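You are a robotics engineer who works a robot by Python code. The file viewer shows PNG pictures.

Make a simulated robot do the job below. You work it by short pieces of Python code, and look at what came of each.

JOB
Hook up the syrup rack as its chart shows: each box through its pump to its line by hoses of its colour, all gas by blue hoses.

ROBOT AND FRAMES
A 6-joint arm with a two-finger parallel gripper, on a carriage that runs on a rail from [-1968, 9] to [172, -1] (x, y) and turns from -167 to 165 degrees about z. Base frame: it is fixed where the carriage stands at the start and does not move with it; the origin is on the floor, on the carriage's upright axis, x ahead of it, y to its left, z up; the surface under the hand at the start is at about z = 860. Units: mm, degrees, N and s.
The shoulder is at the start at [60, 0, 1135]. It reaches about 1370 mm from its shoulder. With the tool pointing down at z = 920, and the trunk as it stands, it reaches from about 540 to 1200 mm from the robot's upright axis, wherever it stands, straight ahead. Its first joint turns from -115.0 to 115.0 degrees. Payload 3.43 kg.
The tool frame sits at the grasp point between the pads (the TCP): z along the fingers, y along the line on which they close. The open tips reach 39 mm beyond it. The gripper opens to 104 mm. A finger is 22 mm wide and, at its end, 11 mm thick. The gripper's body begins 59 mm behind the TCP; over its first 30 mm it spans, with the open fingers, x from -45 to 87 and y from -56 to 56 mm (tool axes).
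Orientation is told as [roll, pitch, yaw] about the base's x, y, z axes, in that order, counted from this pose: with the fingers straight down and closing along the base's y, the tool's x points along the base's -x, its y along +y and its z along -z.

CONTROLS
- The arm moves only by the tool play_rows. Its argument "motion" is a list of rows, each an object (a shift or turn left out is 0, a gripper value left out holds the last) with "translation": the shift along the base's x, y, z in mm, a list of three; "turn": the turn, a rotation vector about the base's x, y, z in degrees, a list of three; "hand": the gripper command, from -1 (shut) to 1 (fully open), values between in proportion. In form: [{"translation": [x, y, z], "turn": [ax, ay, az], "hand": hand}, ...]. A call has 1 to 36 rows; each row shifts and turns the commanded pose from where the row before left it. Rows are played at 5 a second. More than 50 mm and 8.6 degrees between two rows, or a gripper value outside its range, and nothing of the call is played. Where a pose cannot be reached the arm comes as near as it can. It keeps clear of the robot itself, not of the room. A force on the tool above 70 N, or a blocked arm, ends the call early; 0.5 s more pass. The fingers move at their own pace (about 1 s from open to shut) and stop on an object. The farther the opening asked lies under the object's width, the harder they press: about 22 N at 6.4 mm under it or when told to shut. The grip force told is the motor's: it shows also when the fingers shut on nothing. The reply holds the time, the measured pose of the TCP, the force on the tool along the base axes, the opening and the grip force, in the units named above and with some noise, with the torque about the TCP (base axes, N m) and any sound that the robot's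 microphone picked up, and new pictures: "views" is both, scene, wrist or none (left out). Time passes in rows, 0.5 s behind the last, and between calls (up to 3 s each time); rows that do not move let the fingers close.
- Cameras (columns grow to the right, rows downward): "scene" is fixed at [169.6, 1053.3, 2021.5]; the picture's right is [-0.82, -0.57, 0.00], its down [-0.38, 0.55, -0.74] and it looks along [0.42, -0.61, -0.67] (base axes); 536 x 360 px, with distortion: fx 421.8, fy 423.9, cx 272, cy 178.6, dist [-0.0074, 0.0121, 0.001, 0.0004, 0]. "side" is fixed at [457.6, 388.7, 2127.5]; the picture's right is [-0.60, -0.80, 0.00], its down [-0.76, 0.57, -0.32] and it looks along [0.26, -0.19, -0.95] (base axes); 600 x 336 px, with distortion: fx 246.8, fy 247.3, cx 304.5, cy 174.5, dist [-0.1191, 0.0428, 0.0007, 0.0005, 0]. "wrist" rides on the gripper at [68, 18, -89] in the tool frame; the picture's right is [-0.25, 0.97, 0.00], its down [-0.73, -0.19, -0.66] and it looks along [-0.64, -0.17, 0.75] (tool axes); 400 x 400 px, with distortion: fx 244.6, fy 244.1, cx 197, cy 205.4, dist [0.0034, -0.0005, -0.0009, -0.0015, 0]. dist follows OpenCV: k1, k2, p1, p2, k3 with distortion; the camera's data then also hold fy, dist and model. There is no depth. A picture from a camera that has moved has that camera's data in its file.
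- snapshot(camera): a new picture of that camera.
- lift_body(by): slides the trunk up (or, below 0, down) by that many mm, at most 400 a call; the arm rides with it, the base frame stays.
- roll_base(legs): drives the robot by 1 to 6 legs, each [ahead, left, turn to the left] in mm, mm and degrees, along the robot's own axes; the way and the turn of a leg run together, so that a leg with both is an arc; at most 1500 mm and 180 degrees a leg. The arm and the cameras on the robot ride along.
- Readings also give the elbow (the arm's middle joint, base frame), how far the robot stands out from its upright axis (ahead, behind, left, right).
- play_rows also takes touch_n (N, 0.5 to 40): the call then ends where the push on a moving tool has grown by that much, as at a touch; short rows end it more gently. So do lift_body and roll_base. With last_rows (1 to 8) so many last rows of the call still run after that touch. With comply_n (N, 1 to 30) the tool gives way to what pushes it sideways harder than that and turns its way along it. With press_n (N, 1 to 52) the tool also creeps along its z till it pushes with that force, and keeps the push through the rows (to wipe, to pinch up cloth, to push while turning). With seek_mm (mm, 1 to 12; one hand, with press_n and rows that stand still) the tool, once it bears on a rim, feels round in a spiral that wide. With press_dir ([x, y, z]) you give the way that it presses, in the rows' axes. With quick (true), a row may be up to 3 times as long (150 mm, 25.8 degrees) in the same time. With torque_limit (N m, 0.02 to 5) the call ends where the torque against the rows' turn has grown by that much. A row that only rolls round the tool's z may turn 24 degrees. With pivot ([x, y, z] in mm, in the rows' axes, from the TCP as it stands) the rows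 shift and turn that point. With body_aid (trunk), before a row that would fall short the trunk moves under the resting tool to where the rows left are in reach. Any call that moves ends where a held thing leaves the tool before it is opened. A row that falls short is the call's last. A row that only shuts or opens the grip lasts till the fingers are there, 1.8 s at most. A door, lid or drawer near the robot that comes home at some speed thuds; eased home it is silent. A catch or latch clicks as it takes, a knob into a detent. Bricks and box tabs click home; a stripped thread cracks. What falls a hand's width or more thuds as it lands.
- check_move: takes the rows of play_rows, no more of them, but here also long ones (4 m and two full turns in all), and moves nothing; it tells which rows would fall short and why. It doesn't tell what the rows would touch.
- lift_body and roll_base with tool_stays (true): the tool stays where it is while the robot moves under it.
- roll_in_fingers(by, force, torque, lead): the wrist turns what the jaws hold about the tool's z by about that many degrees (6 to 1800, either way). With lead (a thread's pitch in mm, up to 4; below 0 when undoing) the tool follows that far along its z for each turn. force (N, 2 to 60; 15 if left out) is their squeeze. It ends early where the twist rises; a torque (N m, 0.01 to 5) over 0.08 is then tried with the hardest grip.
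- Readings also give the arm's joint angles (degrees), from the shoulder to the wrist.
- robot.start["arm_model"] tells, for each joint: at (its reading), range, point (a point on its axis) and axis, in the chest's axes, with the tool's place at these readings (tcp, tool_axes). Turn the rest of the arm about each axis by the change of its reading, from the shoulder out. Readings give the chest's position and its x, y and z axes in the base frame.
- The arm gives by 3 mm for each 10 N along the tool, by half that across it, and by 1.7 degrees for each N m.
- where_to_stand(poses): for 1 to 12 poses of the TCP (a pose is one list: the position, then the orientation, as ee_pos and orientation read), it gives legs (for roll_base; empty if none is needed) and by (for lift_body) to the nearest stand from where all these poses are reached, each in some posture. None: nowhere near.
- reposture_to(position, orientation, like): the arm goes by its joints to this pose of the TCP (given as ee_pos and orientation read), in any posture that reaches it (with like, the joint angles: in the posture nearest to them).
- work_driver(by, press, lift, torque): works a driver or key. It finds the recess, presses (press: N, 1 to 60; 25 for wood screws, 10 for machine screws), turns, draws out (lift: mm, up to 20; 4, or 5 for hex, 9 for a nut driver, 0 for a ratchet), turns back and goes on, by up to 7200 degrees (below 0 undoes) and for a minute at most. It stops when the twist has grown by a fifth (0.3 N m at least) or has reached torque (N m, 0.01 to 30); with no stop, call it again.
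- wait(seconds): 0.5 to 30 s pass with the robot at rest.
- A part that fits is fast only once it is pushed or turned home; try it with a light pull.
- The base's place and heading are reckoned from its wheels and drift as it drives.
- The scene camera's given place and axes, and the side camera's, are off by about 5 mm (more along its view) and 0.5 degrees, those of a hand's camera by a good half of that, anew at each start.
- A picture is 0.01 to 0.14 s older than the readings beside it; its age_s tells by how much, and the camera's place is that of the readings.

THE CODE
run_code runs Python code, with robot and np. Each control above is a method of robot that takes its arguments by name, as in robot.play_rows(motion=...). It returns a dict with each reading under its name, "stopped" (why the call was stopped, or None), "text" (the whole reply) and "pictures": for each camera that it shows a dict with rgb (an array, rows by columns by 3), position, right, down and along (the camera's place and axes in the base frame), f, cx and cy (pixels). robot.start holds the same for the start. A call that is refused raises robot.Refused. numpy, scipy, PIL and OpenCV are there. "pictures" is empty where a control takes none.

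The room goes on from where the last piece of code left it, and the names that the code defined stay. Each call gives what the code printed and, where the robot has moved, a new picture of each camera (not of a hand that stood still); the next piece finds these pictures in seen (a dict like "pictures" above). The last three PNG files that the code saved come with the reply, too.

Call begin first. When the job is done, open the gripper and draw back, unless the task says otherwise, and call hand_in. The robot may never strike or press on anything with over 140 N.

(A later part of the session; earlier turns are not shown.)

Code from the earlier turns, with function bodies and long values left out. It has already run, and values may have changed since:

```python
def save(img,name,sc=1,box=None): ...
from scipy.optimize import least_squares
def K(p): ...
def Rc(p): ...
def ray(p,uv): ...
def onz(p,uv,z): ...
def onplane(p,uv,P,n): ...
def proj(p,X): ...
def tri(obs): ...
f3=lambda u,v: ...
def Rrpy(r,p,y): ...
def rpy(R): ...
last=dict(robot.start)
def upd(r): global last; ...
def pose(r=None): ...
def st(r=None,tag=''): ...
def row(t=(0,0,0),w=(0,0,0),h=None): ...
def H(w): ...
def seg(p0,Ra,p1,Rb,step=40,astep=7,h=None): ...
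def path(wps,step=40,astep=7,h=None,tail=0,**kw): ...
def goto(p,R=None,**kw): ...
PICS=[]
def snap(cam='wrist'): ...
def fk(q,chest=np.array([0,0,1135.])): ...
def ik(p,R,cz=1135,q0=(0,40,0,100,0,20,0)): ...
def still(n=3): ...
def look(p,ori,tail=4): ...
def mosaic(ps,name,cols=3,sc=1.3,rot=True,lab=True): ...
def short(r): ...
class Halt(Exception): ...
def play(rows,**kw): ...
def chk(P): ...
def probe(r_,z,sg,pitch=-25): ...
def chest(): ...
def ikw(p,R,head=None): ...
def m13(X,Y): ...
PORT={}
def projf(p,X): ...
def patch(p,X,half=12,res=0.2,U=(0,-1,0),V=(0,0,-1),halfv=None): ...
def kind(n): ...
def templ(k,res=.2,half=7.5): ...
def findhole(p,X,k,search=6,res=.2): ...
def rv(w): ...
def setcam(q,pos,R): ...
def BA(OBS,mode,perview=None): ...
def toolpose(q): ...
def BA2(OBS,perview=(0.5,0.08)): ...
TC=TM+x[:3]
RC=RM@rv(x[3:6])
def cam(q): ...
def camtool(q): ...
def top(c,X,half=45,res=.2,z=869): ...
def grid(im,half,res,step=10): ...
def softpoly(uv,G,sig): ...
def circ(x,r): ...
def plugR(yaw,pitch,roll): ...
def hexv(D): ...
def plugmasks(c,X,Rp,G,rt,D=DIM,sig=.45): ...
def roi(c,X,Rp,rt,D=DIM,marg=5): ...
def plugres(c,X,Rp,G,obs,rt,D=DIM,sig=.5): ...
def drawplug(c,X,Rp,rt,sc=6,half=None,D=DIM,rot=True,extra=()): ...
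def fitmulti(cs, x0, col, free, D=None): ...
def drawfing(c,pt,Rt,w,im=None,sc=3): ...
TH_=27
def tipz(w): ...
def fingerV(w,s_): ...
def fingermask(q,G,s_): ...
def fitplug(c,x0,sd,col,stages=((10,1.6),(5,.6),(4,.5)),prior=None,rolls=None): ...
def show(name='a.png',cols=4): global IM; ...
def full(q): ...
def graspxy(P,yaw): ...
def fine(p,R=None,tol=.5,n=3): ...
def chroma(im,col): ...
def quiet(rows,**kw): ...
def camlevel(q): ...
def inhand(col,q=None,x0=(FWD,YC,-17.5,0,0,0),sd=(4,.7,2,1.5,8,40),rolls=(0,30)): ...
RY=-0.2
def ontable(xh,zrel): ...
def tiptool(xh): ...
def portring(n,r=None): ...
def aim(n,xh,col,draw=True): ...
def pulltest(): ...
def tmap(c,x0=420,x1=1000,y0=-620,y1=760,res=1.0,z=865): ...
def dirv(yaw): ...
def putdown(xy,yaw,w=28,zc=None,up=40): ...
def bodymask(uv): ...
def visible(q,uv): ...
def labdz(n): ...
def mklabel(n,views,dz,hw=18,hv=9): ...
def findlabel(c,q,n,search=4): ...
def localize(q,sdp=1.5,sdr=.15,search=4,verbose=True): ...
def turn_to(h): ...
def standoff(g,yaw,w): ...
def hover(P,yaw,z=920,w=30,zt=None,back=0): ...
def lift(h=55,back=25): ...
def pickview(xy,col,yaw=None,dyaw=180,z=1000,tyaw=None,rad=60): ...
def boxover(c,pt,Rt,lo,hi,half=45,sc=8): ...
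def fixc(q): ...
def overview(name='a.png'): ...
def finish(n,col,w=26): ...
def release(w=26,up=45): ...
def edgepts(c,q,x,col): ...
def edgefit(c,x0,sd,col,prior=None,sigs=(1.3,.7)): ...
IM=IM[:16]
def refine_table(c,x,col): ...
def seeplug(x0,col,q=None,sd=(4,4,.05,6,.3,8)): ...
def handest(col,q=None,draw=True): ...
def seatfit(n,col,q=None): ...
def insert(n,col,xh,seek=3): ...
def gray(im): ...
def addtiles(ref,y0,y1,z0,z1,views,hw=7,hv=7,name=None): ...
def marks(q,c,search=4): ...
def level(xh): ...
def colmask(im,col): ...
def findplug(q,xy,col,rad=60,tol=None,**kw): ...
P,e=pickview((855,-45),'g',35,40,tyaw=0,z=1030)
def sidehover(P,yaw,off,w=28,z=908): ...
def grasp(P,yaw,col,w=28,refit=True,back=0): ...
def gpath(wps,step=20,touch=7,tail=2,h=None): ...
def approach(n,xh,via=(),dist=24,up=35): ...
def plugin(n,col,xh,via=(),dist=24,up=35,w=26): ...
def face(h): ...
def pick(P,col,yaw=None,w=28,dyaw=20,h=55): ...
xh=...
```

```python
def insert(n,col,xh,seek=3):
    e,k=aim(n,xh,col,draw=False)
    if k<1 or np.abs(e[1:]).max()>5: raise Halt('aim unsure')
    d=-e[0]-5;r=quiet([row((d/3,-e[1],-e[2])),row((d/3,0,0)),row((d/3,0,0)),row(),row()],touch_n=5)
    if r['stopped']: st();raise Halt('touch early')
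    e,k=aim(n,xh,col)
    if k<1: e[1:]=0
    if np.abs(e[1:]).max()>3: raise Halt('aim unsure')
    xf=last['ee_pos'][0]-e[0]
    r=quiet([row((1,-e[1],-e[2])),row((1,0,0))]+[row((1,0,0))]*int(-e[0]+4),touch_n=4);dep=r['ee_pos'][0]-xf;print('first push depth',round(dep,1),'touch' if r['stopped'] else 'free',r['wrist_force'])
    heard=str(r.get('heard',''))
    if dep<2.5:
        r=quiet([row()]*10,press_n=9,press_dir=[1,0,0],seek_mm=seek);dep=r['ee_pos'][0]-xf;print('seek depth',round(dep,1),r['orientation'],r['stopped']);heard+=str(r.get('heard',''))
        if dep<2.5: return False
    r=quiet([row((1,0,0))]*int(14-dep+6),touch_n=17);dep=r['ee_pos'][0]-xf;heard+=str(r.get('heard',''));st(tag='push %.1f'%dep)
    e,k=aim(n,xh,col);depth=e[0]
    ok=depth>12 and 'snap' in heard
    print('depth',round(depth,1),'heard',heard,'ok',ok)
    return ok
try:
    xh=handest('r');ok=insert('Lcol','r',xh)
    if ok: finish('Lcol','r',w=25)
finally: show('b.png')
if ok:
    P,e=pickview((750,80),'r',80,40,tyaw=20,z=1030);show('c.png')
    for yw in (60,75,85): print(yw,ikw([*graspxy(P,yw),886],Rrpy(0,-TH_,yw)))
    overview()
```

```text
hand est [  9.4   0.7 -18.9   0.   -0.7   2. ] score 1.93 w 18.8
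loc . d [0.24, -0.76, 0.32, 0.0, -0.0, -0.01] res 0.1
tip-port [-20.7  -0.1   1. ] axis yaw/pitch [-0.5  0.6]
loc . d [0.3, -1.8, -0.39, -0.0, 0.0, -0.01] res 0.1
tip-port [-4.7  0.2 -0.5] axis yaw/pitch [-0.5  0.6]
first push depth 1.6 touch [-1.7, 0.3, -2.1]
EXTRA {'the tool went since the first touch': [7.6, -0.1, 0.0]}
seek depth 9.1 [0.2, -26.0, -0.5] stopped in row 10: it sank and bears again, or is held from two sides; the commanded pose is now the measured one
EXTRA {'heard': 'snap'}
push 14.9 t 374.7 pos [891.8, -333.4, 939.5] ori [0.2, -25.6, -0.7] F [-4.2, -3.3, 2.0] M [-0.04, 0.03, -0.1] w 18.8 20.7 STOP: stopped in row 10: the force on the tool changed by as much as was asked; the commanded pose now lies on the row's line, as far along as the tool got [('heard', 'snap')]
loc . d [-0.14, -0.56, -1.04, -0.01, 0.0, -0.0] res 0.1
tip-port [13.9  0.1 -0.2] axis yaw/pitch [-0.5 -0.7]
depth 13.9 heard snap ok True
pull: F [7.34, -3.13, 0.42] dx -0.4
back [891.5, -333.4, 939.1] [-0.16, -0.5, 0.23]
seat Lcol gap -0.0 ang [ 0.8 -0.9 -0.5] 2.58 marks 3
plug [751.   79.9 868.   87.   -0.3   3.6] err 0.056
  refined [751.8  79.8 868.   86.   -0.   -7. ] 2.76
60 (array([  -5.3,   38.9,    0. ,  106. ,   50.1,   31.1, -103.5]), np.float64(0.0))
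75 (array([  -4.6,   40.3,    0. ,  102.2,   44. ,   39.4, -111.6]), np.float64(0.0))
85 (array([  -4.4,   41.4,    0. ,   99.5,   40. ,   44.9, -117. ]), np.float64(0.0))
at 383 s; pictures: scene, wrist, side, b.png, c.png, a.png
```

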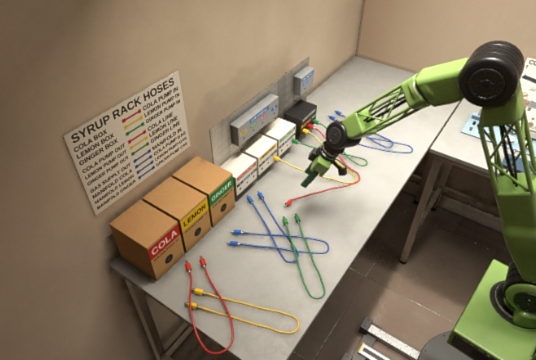

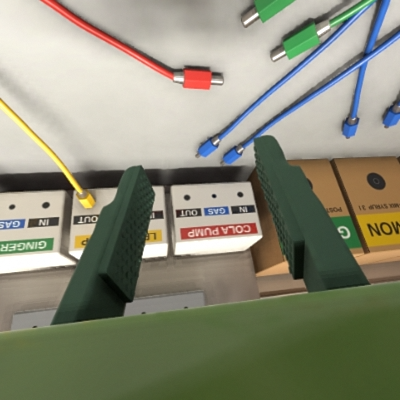

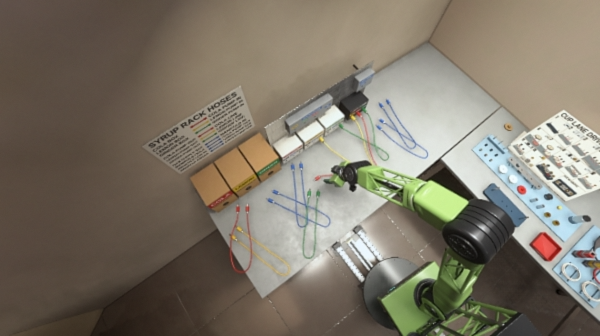

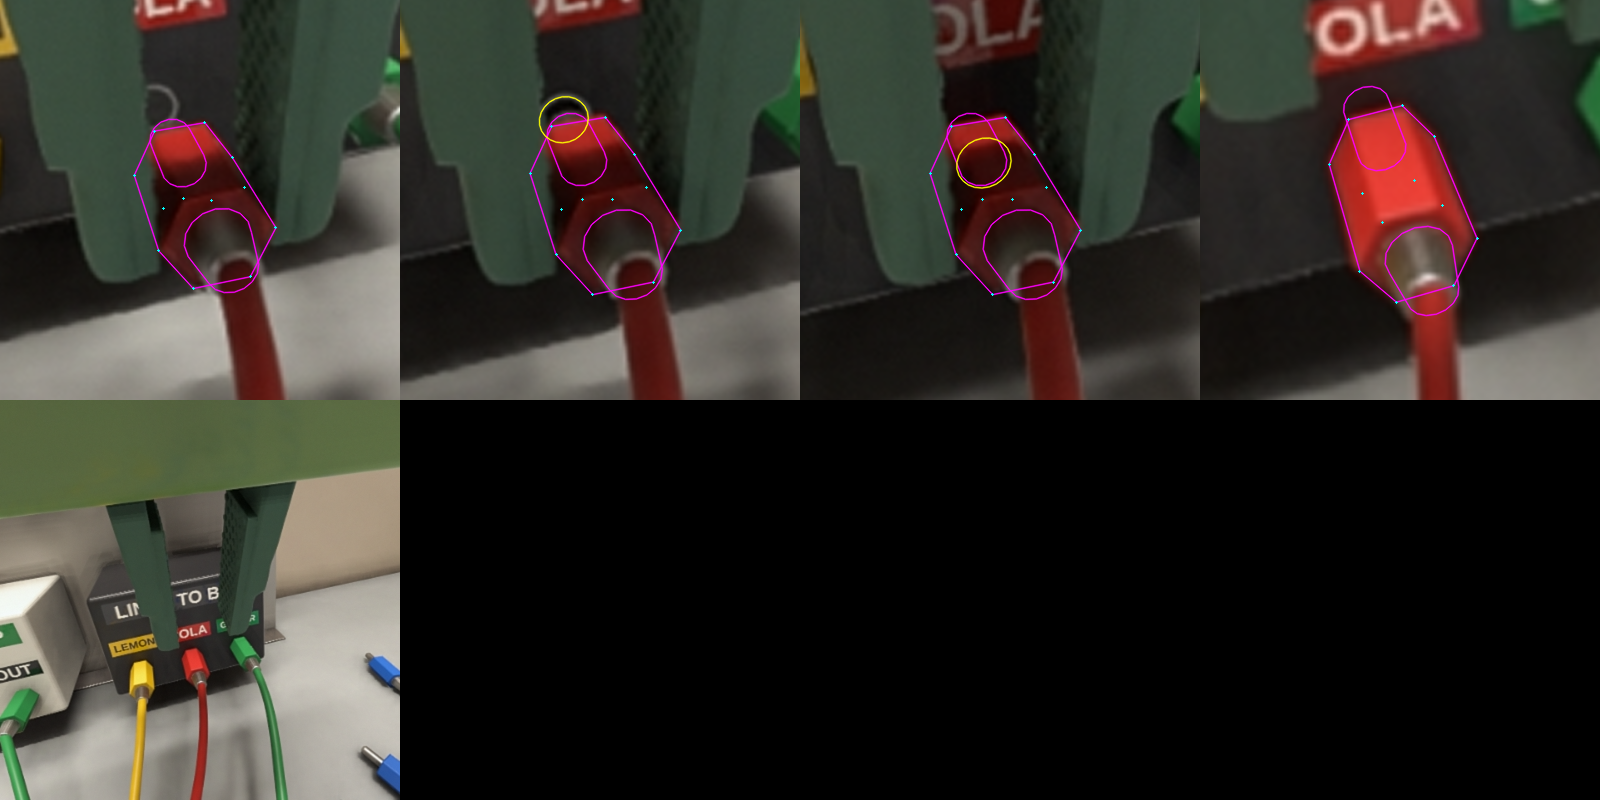

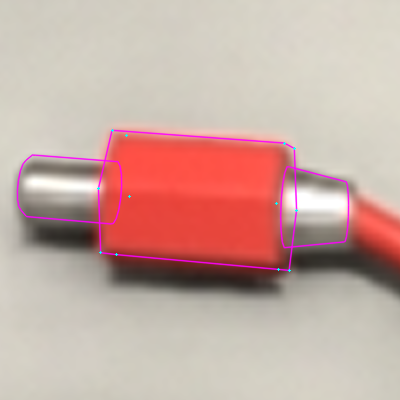

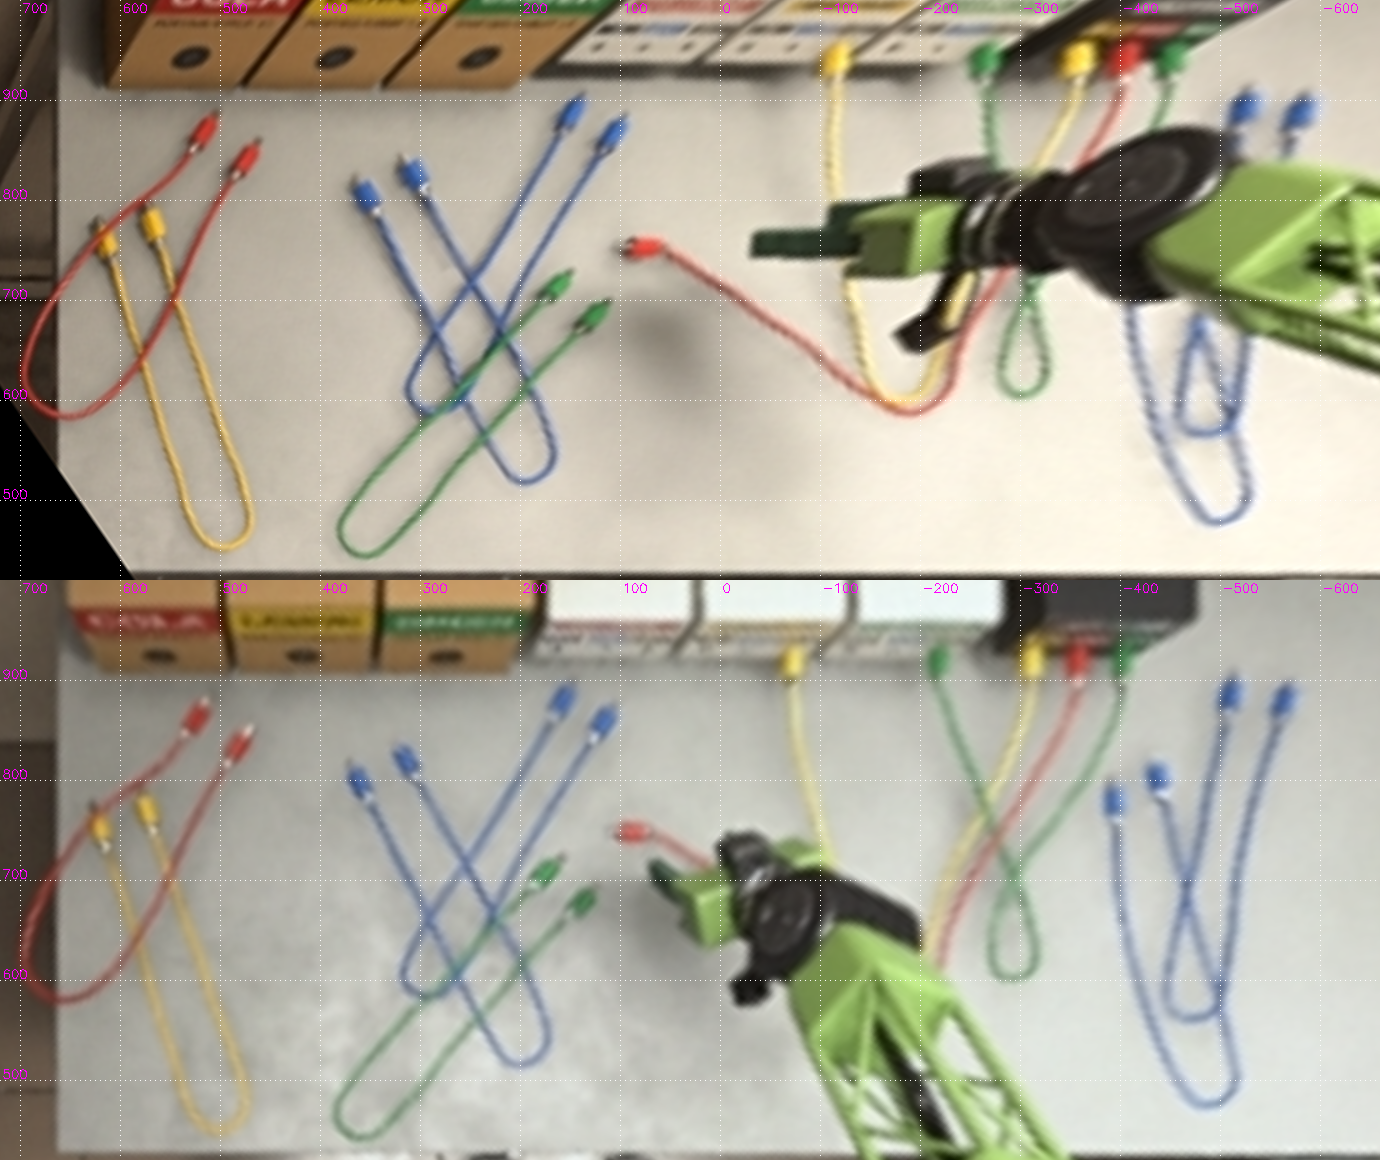

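```python
try:
    xh=pick(P,'r',h=75)
    gpath([([770,70,985],Rrpy(0,-TH_,45)),([830,75,985],Rrpy(0,-TH_,0))])
    print(last['joint angles'])
    ok,xh=plugin('cOUT','r',xh)
finally: show('b.png')
```

```text
plug [749.8  81.7 868.   86.5  -0.2   0.5] err 0.078
  refined [749.8  81.6 868.   86.8   0.1  -0.2] 2.28
plug [749.8  81.5 868.   86.9   0.2   0.9] err 0.155 edge 2.67
corr [-0.3 -0.8]
down 887.3 touch
grip t 392.3 pos [749.9, 69.4, 887.2] ori [0.0, -27.1, 86.5] F [0.6, 0.5, 3.1] M [0.05, -0.01, 0.0] w 18.2 21.2   []
hand est [ 12.6   0.6 -18.8   0.   -0.3  -2.7] score 2.36 w 18.2
[-11.8, 35.7, 0.0, 96.9, -7.8, 20.7, 12.2]
pre t 401.5 pos [850.6, 79.3, 939.5] ori [0.3, -26.7, -0.4] F [0.4, 0.2, 0.3] M [-0.01, 0.02, -0.03] w 18.2 21.7   []
hand est [ 11.9   0.7 -18.5   0.    0.4   1.2] score 2.05 w 18.2
loc cIN cGAS lGAS . . . . . . d [-0.18, -0.61, -0.63, -0.02, 0.02, -0.05] res 0.4
tip-port [-25.9   0.6   1.1] axis yaw/pitch [-0.3 -0.7]
loc cIN cGAS lGAS . . . . . . . d [-0.26, -0.91, -0.2, -0.06, -0.01, -0.02] res 0.5
tip-port [-5.7 -0.6 -0.6] axis yaw/pitch [-0.3 -0.7]
first push depth 2.3 touch [-0.6, -0.7, -1.8]
EXTRA {'the tool went since the first touch': [5.5, 0.0, -1.9], 'heard': 'snap'}
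seek depth 13.0 [3.8, -26.6, -3.4] stopped in row 10: it sank and bears again, or is held from two sides; the commanded pose is now the measured one
push 14.4 t 424.8 pos [890.7, 78.6, 935.8] ori [3.9, -25.8, -3.4] F [-16.7, -3.3, -1.1] M [-0.05, 0.44, -0.04] w 18.0 20.0   []
loc cIN cGAS lIN lGAS . . . . . d [0.52, -0.31, 0.27, -0.09, -0.01, 0.0] res 0.8
tip-port [14.6 -0.  -2. ] axis yaw/pitch [-1.6 -1.5]
depth 14.6 heard snap ok True
pull: F [-12.49, -4.04, 0.66] dx 0.0
back [890.9, 78.6, 936.0] [-17.48, -3.66, -1.61]
Traceback (most recent call last):
  File "code51", line 6, in <module>
    ok,xh=plugin('cOUT','r',xh)
          ~~~~~~^^^^^^^^^^^^^^^
  File "code47", line 19, in plugin
    if ok: finish(n,col,w)
           ~~~~~~^^^^^^^^^
  File "code37", line 30, in finish
    if not pulltest(): raise Halt('pull test failed')
                       ^^^^^^^^^^^^^^^^^^^^^^^^^^^^^^
Halt: pull test failed
at 427 s; pictures: scene, wrist, side, b.png
```

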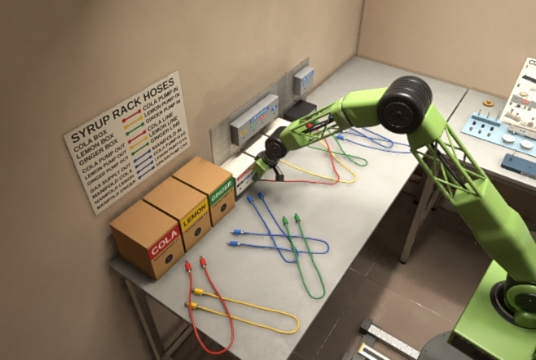

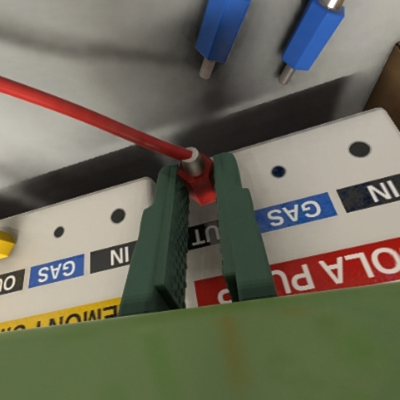

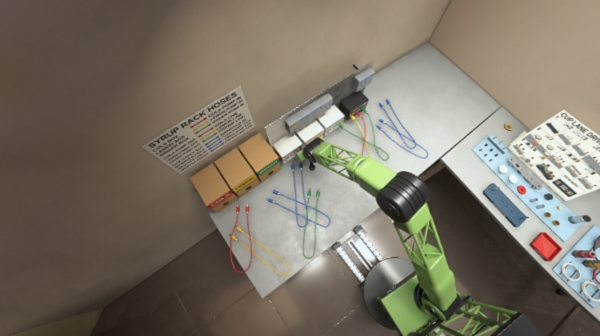

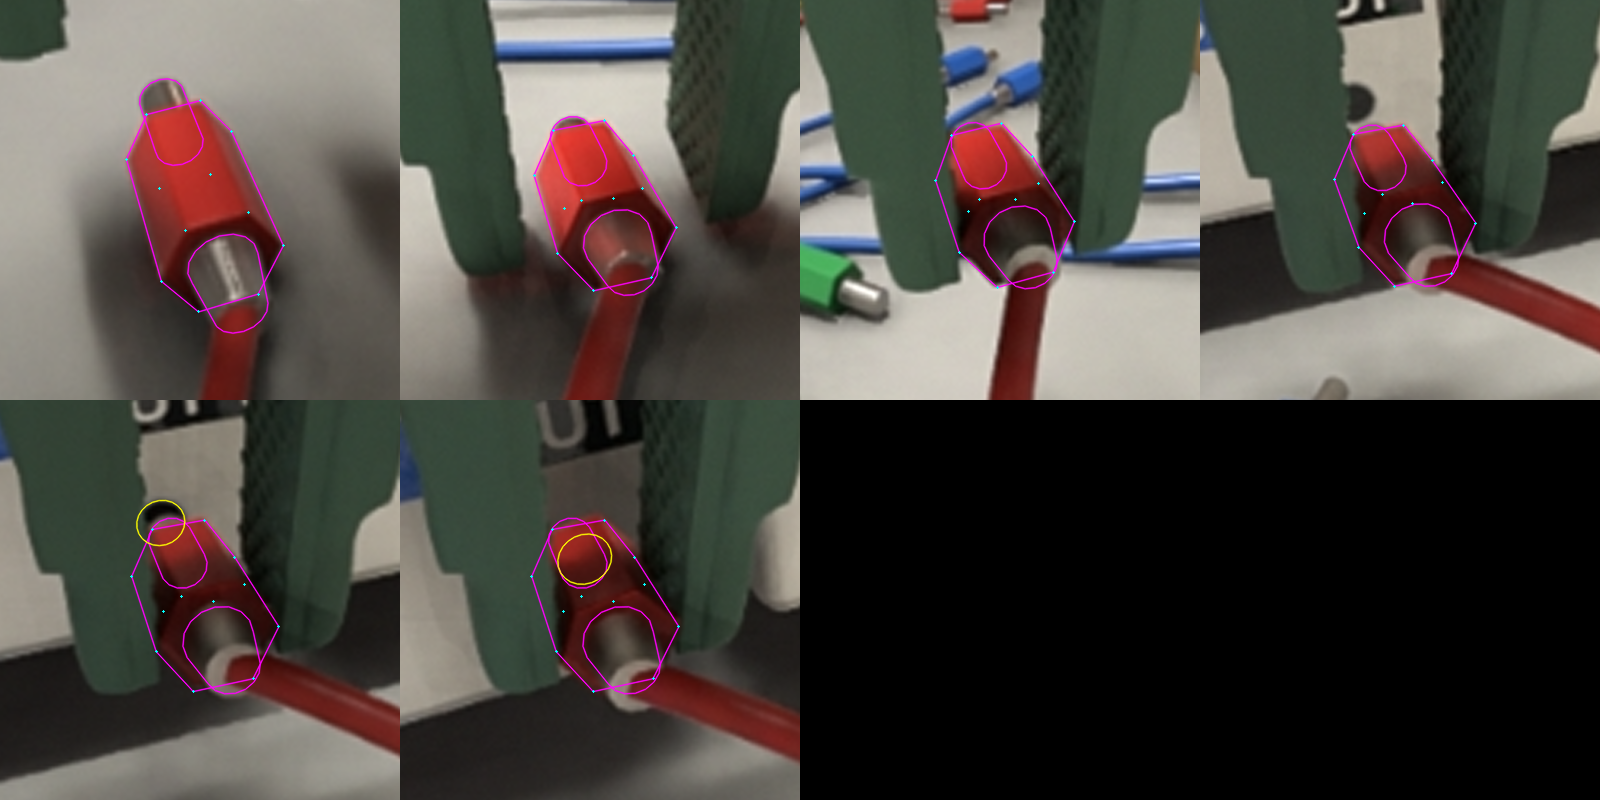

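```python
def pulltest():
    x0=last['ee_pos'][0];tot=0
    F=quiet([row()]*3)['mean force']
    for i in range(6):
        d=min(4,max(.8,(5-F[0])*.33));tot+=d
        r=quiet([row((-d/2,0,0)),row((-d/2,0,0)),row(),row(),row()]);F=r['mean force'];dx=r['ee_pos'][0]-x0
        if F[0]>3.5 or dx<-3: break
    print('pull: F',F,'dx',round(dx,1),'cmd',round(tot,1))
    ok=F[0]>3.5 and dx>-3
    r=quiet([row((max(0,F[0]*.33),0,0)),row(),row()]);print('back',r['ee_pos'],r['mean force'])
    return ok
def insert(n,col,xh,seek=3,fmax=17):
    e,k=aim(n,xh,col,draw=False)
    if k<1 or np.abs(e[1:]).max()>5: raise Halt('aim unsure')
    d=-e[0]-5;r=quiet([row((d/3,-e[1],-e[2])),row((d/3,0,0)),row((d/3,0,0)),row(),row()],touch_n=5)
    if r['stopped']: st();raise Halt('touch early')
    e,k=aim(n,xh,col)
    if k<1: e[1:]=0
    if np.abs(e[1:]).max()>3: raise Halt('aim unsure')
    xf=last['ee_pos'][0]-e[0]
    r=quiet([row((1,-e[1],-e[2])),row((1,0,0))]+[row((1,0,0))]*int(-e[0]+6),touch_n=7);dep=r['ee_pos'][0]-xf;print('first push depth',round(dep,1),'touch' if r['stopped'] else 'free',r['wrist_force'])
    heard=str(r.get('heard',''))
    if dep<2.5:
        quiet([row((-1.5-max(dep,0),0,0)),row()])
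        r=quiet([row()]*10,press_n=9,press_dir=[1,0,0],seek_mm=seek);dep=r['ee_pos'][0]-xf;print('seek depth',round(dep,1),r['orientation'],r['stopped']);heard+=str(r.get('heard',''))
        if dep<2.5: return False
    if 'snap' in heard: r=quiet([row((1,0,0))]*5,touch_n=8)
    else: r=quiet([row((1,0,0))]*int(14-dep+7),touch_n=fmax)
    dep=r['ee_pos'][0]-xf;heard+=str(r.get('heard',''));st(tag='push %.1f'%dep)
    e,k=aim(n,xh,col);depth=e[0]
    ok=depth>12 and 'snap' in heard
    print('depth',round(depth,1),'heard',heard,'ok',ok)
    return ok
try: finish('cOUT','r')
finally: show('b.png')
goto([760,100,1080],Rrpy(0,-TH_,0),h=1,tail=1)
turn_to(18)
BV=[]
for p,o in [((800,140,1010),(0,-25,0)),((830,250,990),(0,-25,0)),((840,270,950),(0,-25,0)),((780,330,1020),(0,-25,15)),((840,400,950),(0,-25,0)),((780,470,1000),(0,-25,-15)),((830,530,960),(0,-25,0)),((740,400,1050),(0,-22,0)),((800,450,1200),(0,-55,0))]:
    if p[2]<980: goto([p[0]-30,p[1],1000],Rrpy(*o))
    q=look(p,o);BV.append(q);print(q['id'],q['ee_pos'],last['joint angles'])
    if p[2]<980: goto([p[0]-30,p[1],1000],Rrpy(*o))
for q in BV[:2]: localize(q,sdp=5,sdr=.4,search=10)
mosaic(BV,'a.png');mosaic(BV[-1:],'c.png',1,3)
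```

```text
pull: F [3.73, -4.11, 1.34] dx -0.4 cmd 7.3
back [890.5, 78.6, 935.6] [-1.7, -4.31, 1.55]
seat cOUT gap 1.0 ang [-1.4 -1.7 -5.5] 2.32 marks 17
heading [-132.4, 2.7, 18.4]  {}
139 [ 800.2  141.6 1012.5] [9.7, 33.2, 0.0, 97.5, -8.4, 25.2, 15.2]
140 [828.8 250.9 988.8] [2.5, 37.7, 0.0, 91.3, -15.2, 27.5, 28.0]
141 [840.1 270.6 949.9] [1.7, 40.7, 0.0, 90.4, -16.1, 25.8, 30.1]
142 [ 779.7  327.3 1020.6] [-1.9, 34.5, 0.0, 93.5, -5.2, 27.2, 9.8]
143 [839.1 398.7 950.9] [-6.3, 43.8, 0.0, 83.3, -20.7, 31.1, 40.5]
144 [ 779.8  468.4 1002.1] [-13.1, 41.3, 0.0, 81.5, -26.7, 42.5, 64.0]
145 [832.1 528.9 960.3] [-13.4, 47.8, 0.0, 72.7, -20.3, 39.4, 45.3]
146 [ 736.2  400.5 1049. ] [-9.0, 33.4, 0.0, 91.1, -16.8, 36.8, 39.1]
147 [ 800.8  450.4 1199. ] [-13.1, 30.6, 0.0, 86.5, -65.8, 28.1, 82.7]
loc cIN cGAS . . . . . . . . . . . . d [0.33, -0.68, -0.26, -0.05, 0.07, 0.02] res 0.6
loc . d [-0.51, -0.74, -0.3, 0.0, 0.0, -0.01] res 0.0
at 458 s; pictures: scene, wrist, side, b.png, a.png, c.png
```

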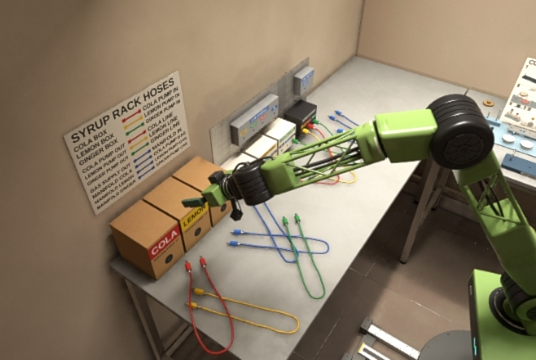

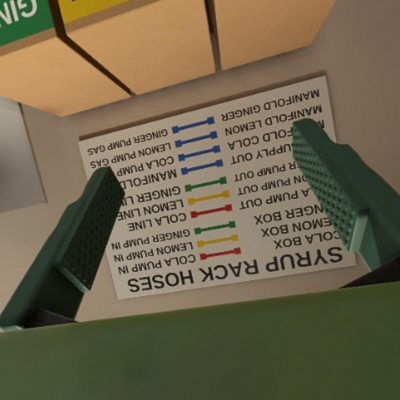

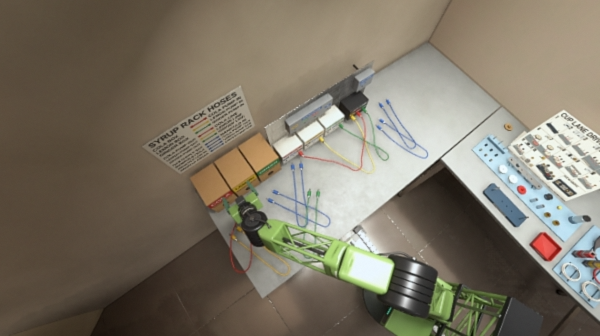

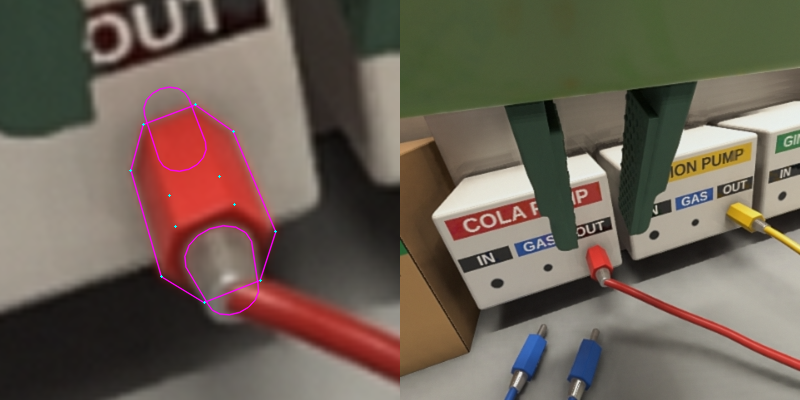

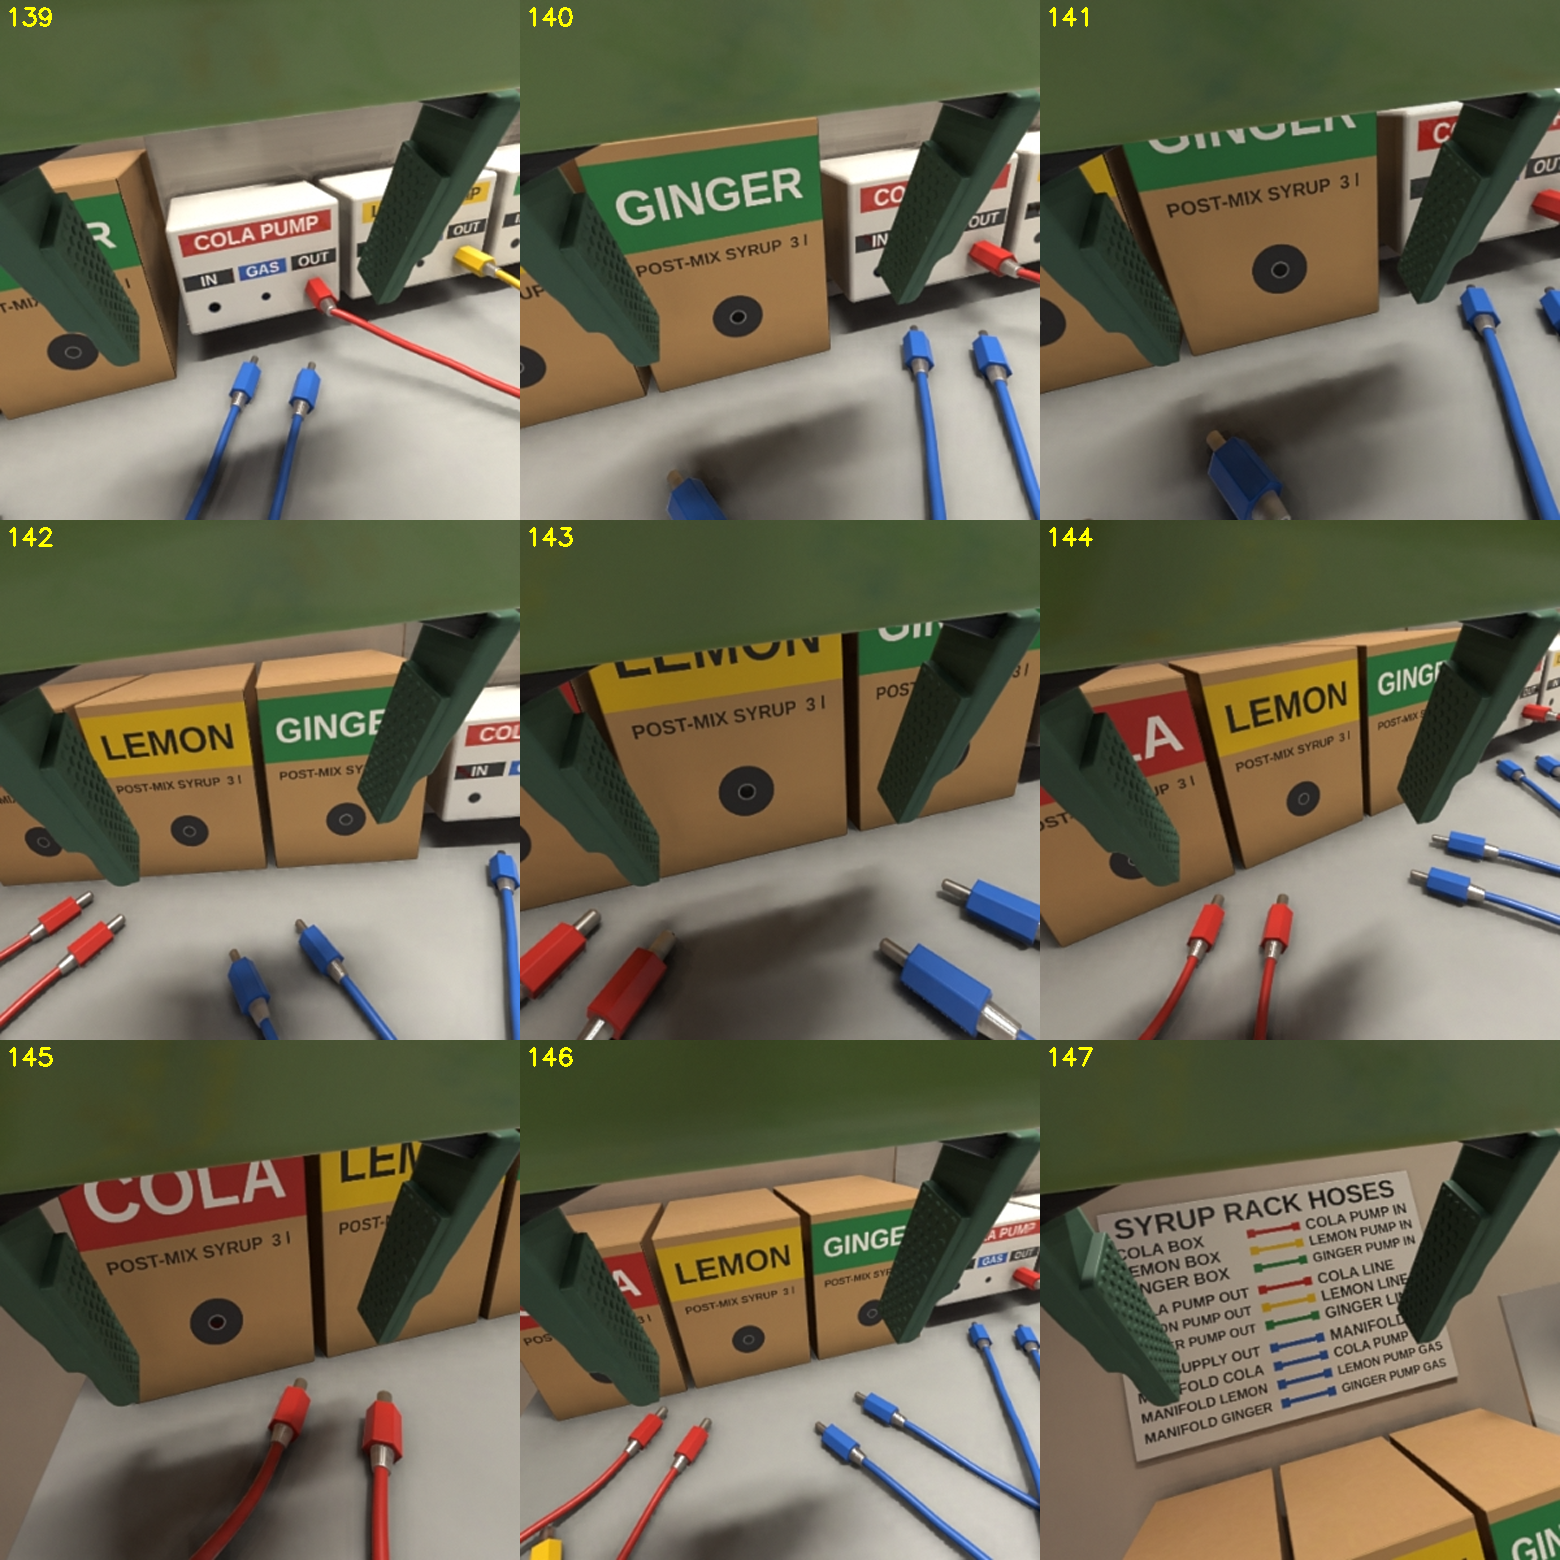

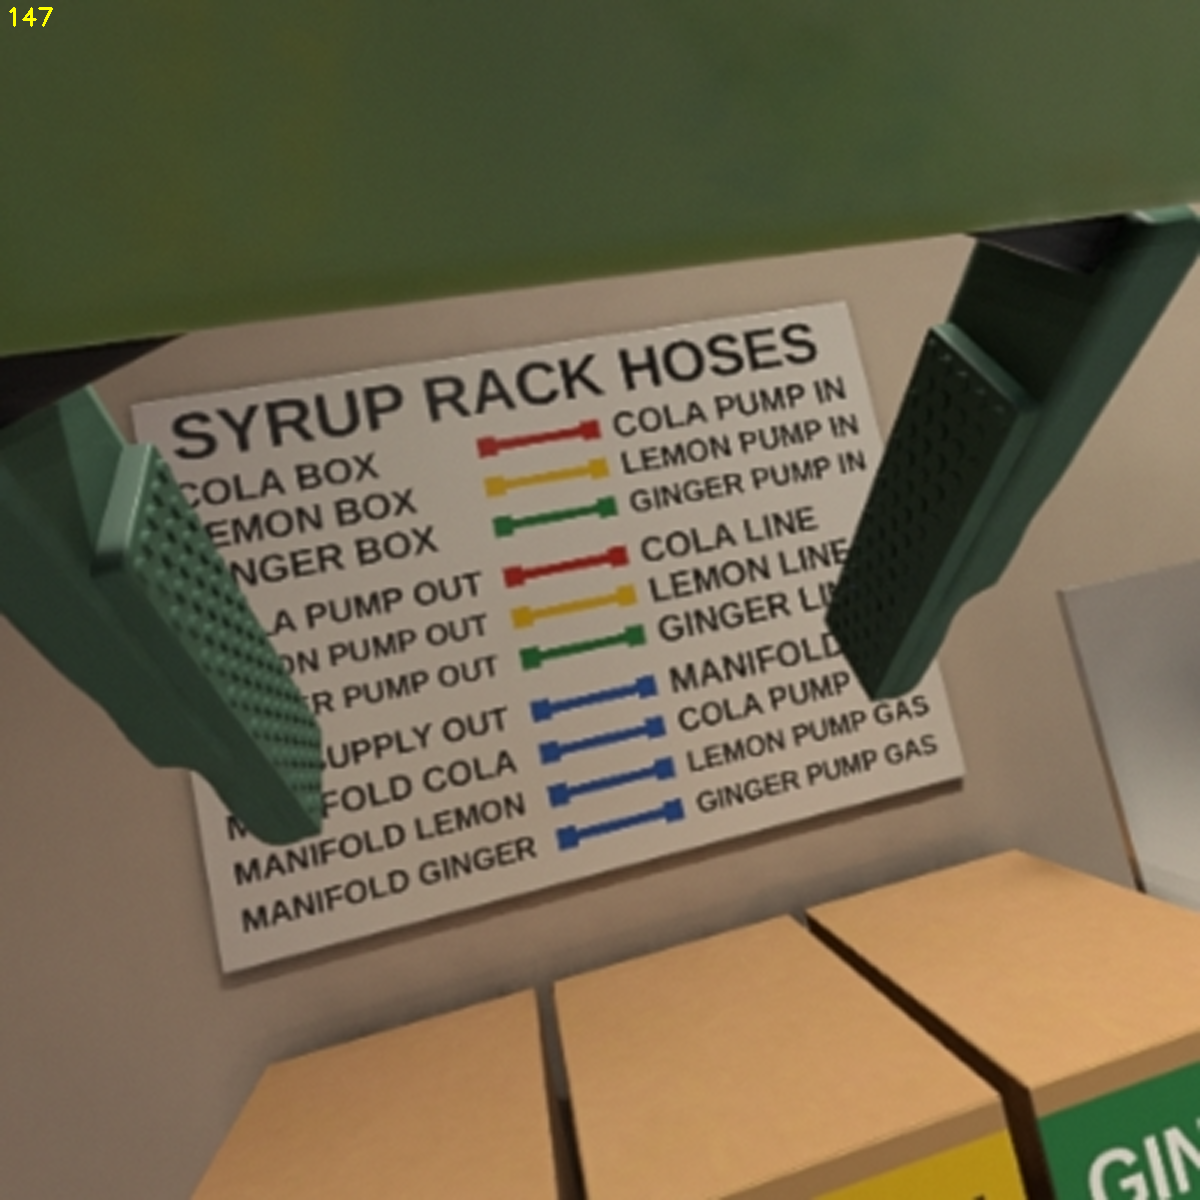

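```python
CL={139:dict(Bgin=(73,352)),140:dict(Bgin=(218,317)),141:dict(Bgin=(239,269)),142:dict(Bgin=(346,299),Blem=(189,310),Bcol=(43,322)),143:dict(Blem=(227,271)),144:dict(Blem=(263,279)),145:dict(Bcol=(217,281)),146:dict(Blem=(228,299),Bgin=(352,273))}
for n in('Bgin','Blem','Bcol'):
    X,e=tri([(cam(PICS[i]),m13(*d[n])) for i,d in CL.items() if n in d]);PORT[n]=X;print(n,X,e)
BO=[]
for q in BV[:-1]:
    c=cam(q)
    for n,X,uv,s_ in marks(q,c,4): BO.append((q['id'],n,X,uv,s_))
ids=[q['id'] for q in BV[:-1]];NB=['Bgin','Blem','Bcol'];TP={i:toolpose(PICS[i]) for i in ids}
def camsB(x):
    Cc={}
    for k,i in enumerate(ids):
        d=x[9+6*k:][:6];R=rv(d[3:])@TP[i][1];Cc[i]=setcam(PICS[i],TP[i][0]+d[:3]+R@TC,R@RC)
    return Cc
def f(x):
    Cc=camsB(x);Xb=dict(zip(NB,x[:9].reshape(3,3)))
    return np.concatenate([(projf(Cc[i],Xb.get(n,X))-uv)/s_ for i,n,X,uv,s_ in BO]+[(x[9:].reshape(-1,6)/np.repeat((.6,.08),3)).ravel()])
s_=least_squares(f,np.r_[np.concatenate([PORT[n] for n in NB]),np.zeros(6*len(ids))],loss='soft_l1',f_scale=2)
print(s_.x[:9].reshape(3,3),np.abs(s_.fun).max(),[(i,n) for i,n,*_ in BO if n in NB])
for n,X in zip(NB,s_.x[:9].reshape(3,3)): PORT[n]=X
CB=camsB(s_.x)
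mosaic([patch(CB[i],PORT[n]+[0,0,30],75,.4)[0] for i,n in((141,'Bgin'),(140,'Bgin'),(143,'Blem'),(144,'Blem'),(142,'Blem'),(145,'Bcol'))],'a.png',3,1.3,rot=False)
```

```text
Bgin [910.1 270.7 910.4] [0.3, 0.6, 1.5, 0.9, 0.2]
Blem [911.6 408.1 909.9] [0.2, 0.7, 0.5, 0.3]
Bcol [911.2 545.5 910.3] [0.4, 0.6]
[[911.1 270.3 909.7]
 [910.6 408.1 910.3]
 [917.1 545.9 907. ]] 1.538748791977007 [(139, 'Bgin'), (140, 'Bgin'), (141, 'Bgin'), (142, 'Bgin'), (142, 'Blem'), (143, 'Blem'), (144, 'Blem'), (145, 'Bcol'), (146, 'Blem')]
at 458 s; pictures: a.png
```

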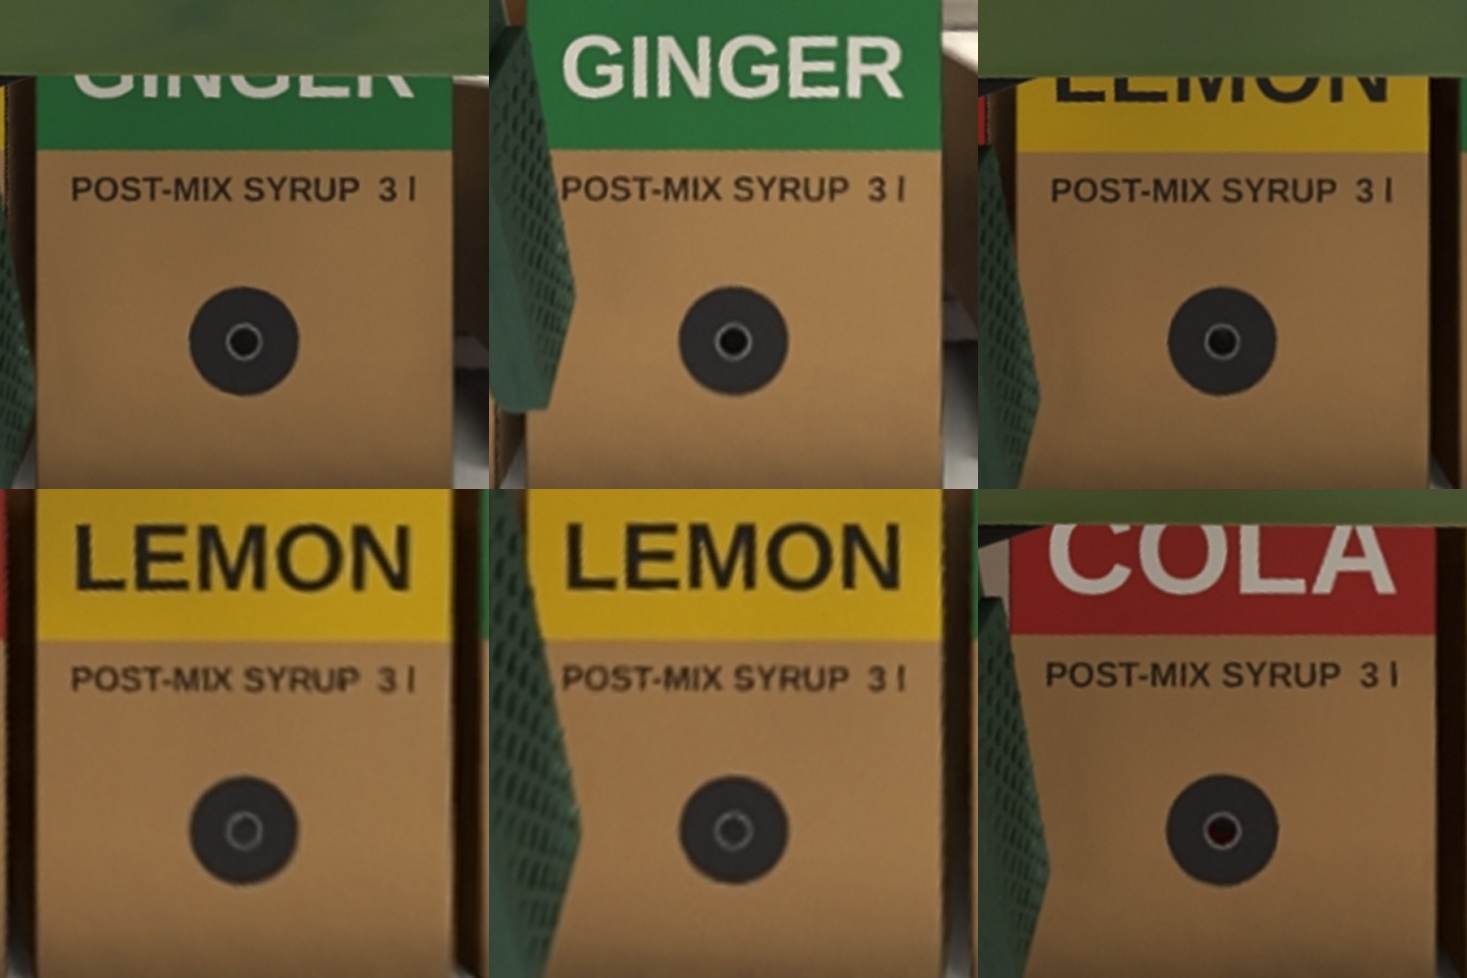

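```python
c=CB[145];uv=[o[3] for o in BO if o[1]=='Bcol'][0];PORT['Bcol']=onplane(c,uv,[911.6,0,0],np.array([1.,0,0]));print(PORT['Bcol'])
VB=[(PICS[i],CB[i]) for i in ids]
for n in NB: print(n,addtiles(n,PORT[n][1]-58,PORT[n][1]+58,PORT[n][2]+38,PORT[n][2]+56,VB))
goto([760,330,1100],Rrpy(0,-TH_,0),tail=1)
turn_to(4)
goto([700,180,1060],Rrpy(0,-TH_,-30),tail=1)
P,e=pickview((688,128),'g',-50,40,tyaw=-45,z=1010,rad=30);q=PICS[-1];IM.append(full(q));show('b.png')
print(last['joint angles'],ikw([*graspxy(P,P[2]),886],Rrpy(0,-TH_,P[2])))
overview()
```

```text
[911.6 545.9 910. ]
Bgin 6
Blem 6
Bcol 5
heading [-132.9, 0.1, 3.9]  {}
plug [680.8 130.3 868.  -45.    2.6   1. ] err 0.075
  refined [681.5 130.1 868.  -45.8   0.9   2.8] 2.42
[-16.7, 26.3, 0.0, 112.4, -43.2, 37.8, 99.7] (array([-12.6,  35.6,   0. , 114.8, -57.3,  28.5, 113.4]), np.float64(0.0))
at 464 s; pictures: scene, wrist, side, b.png, a.png
```

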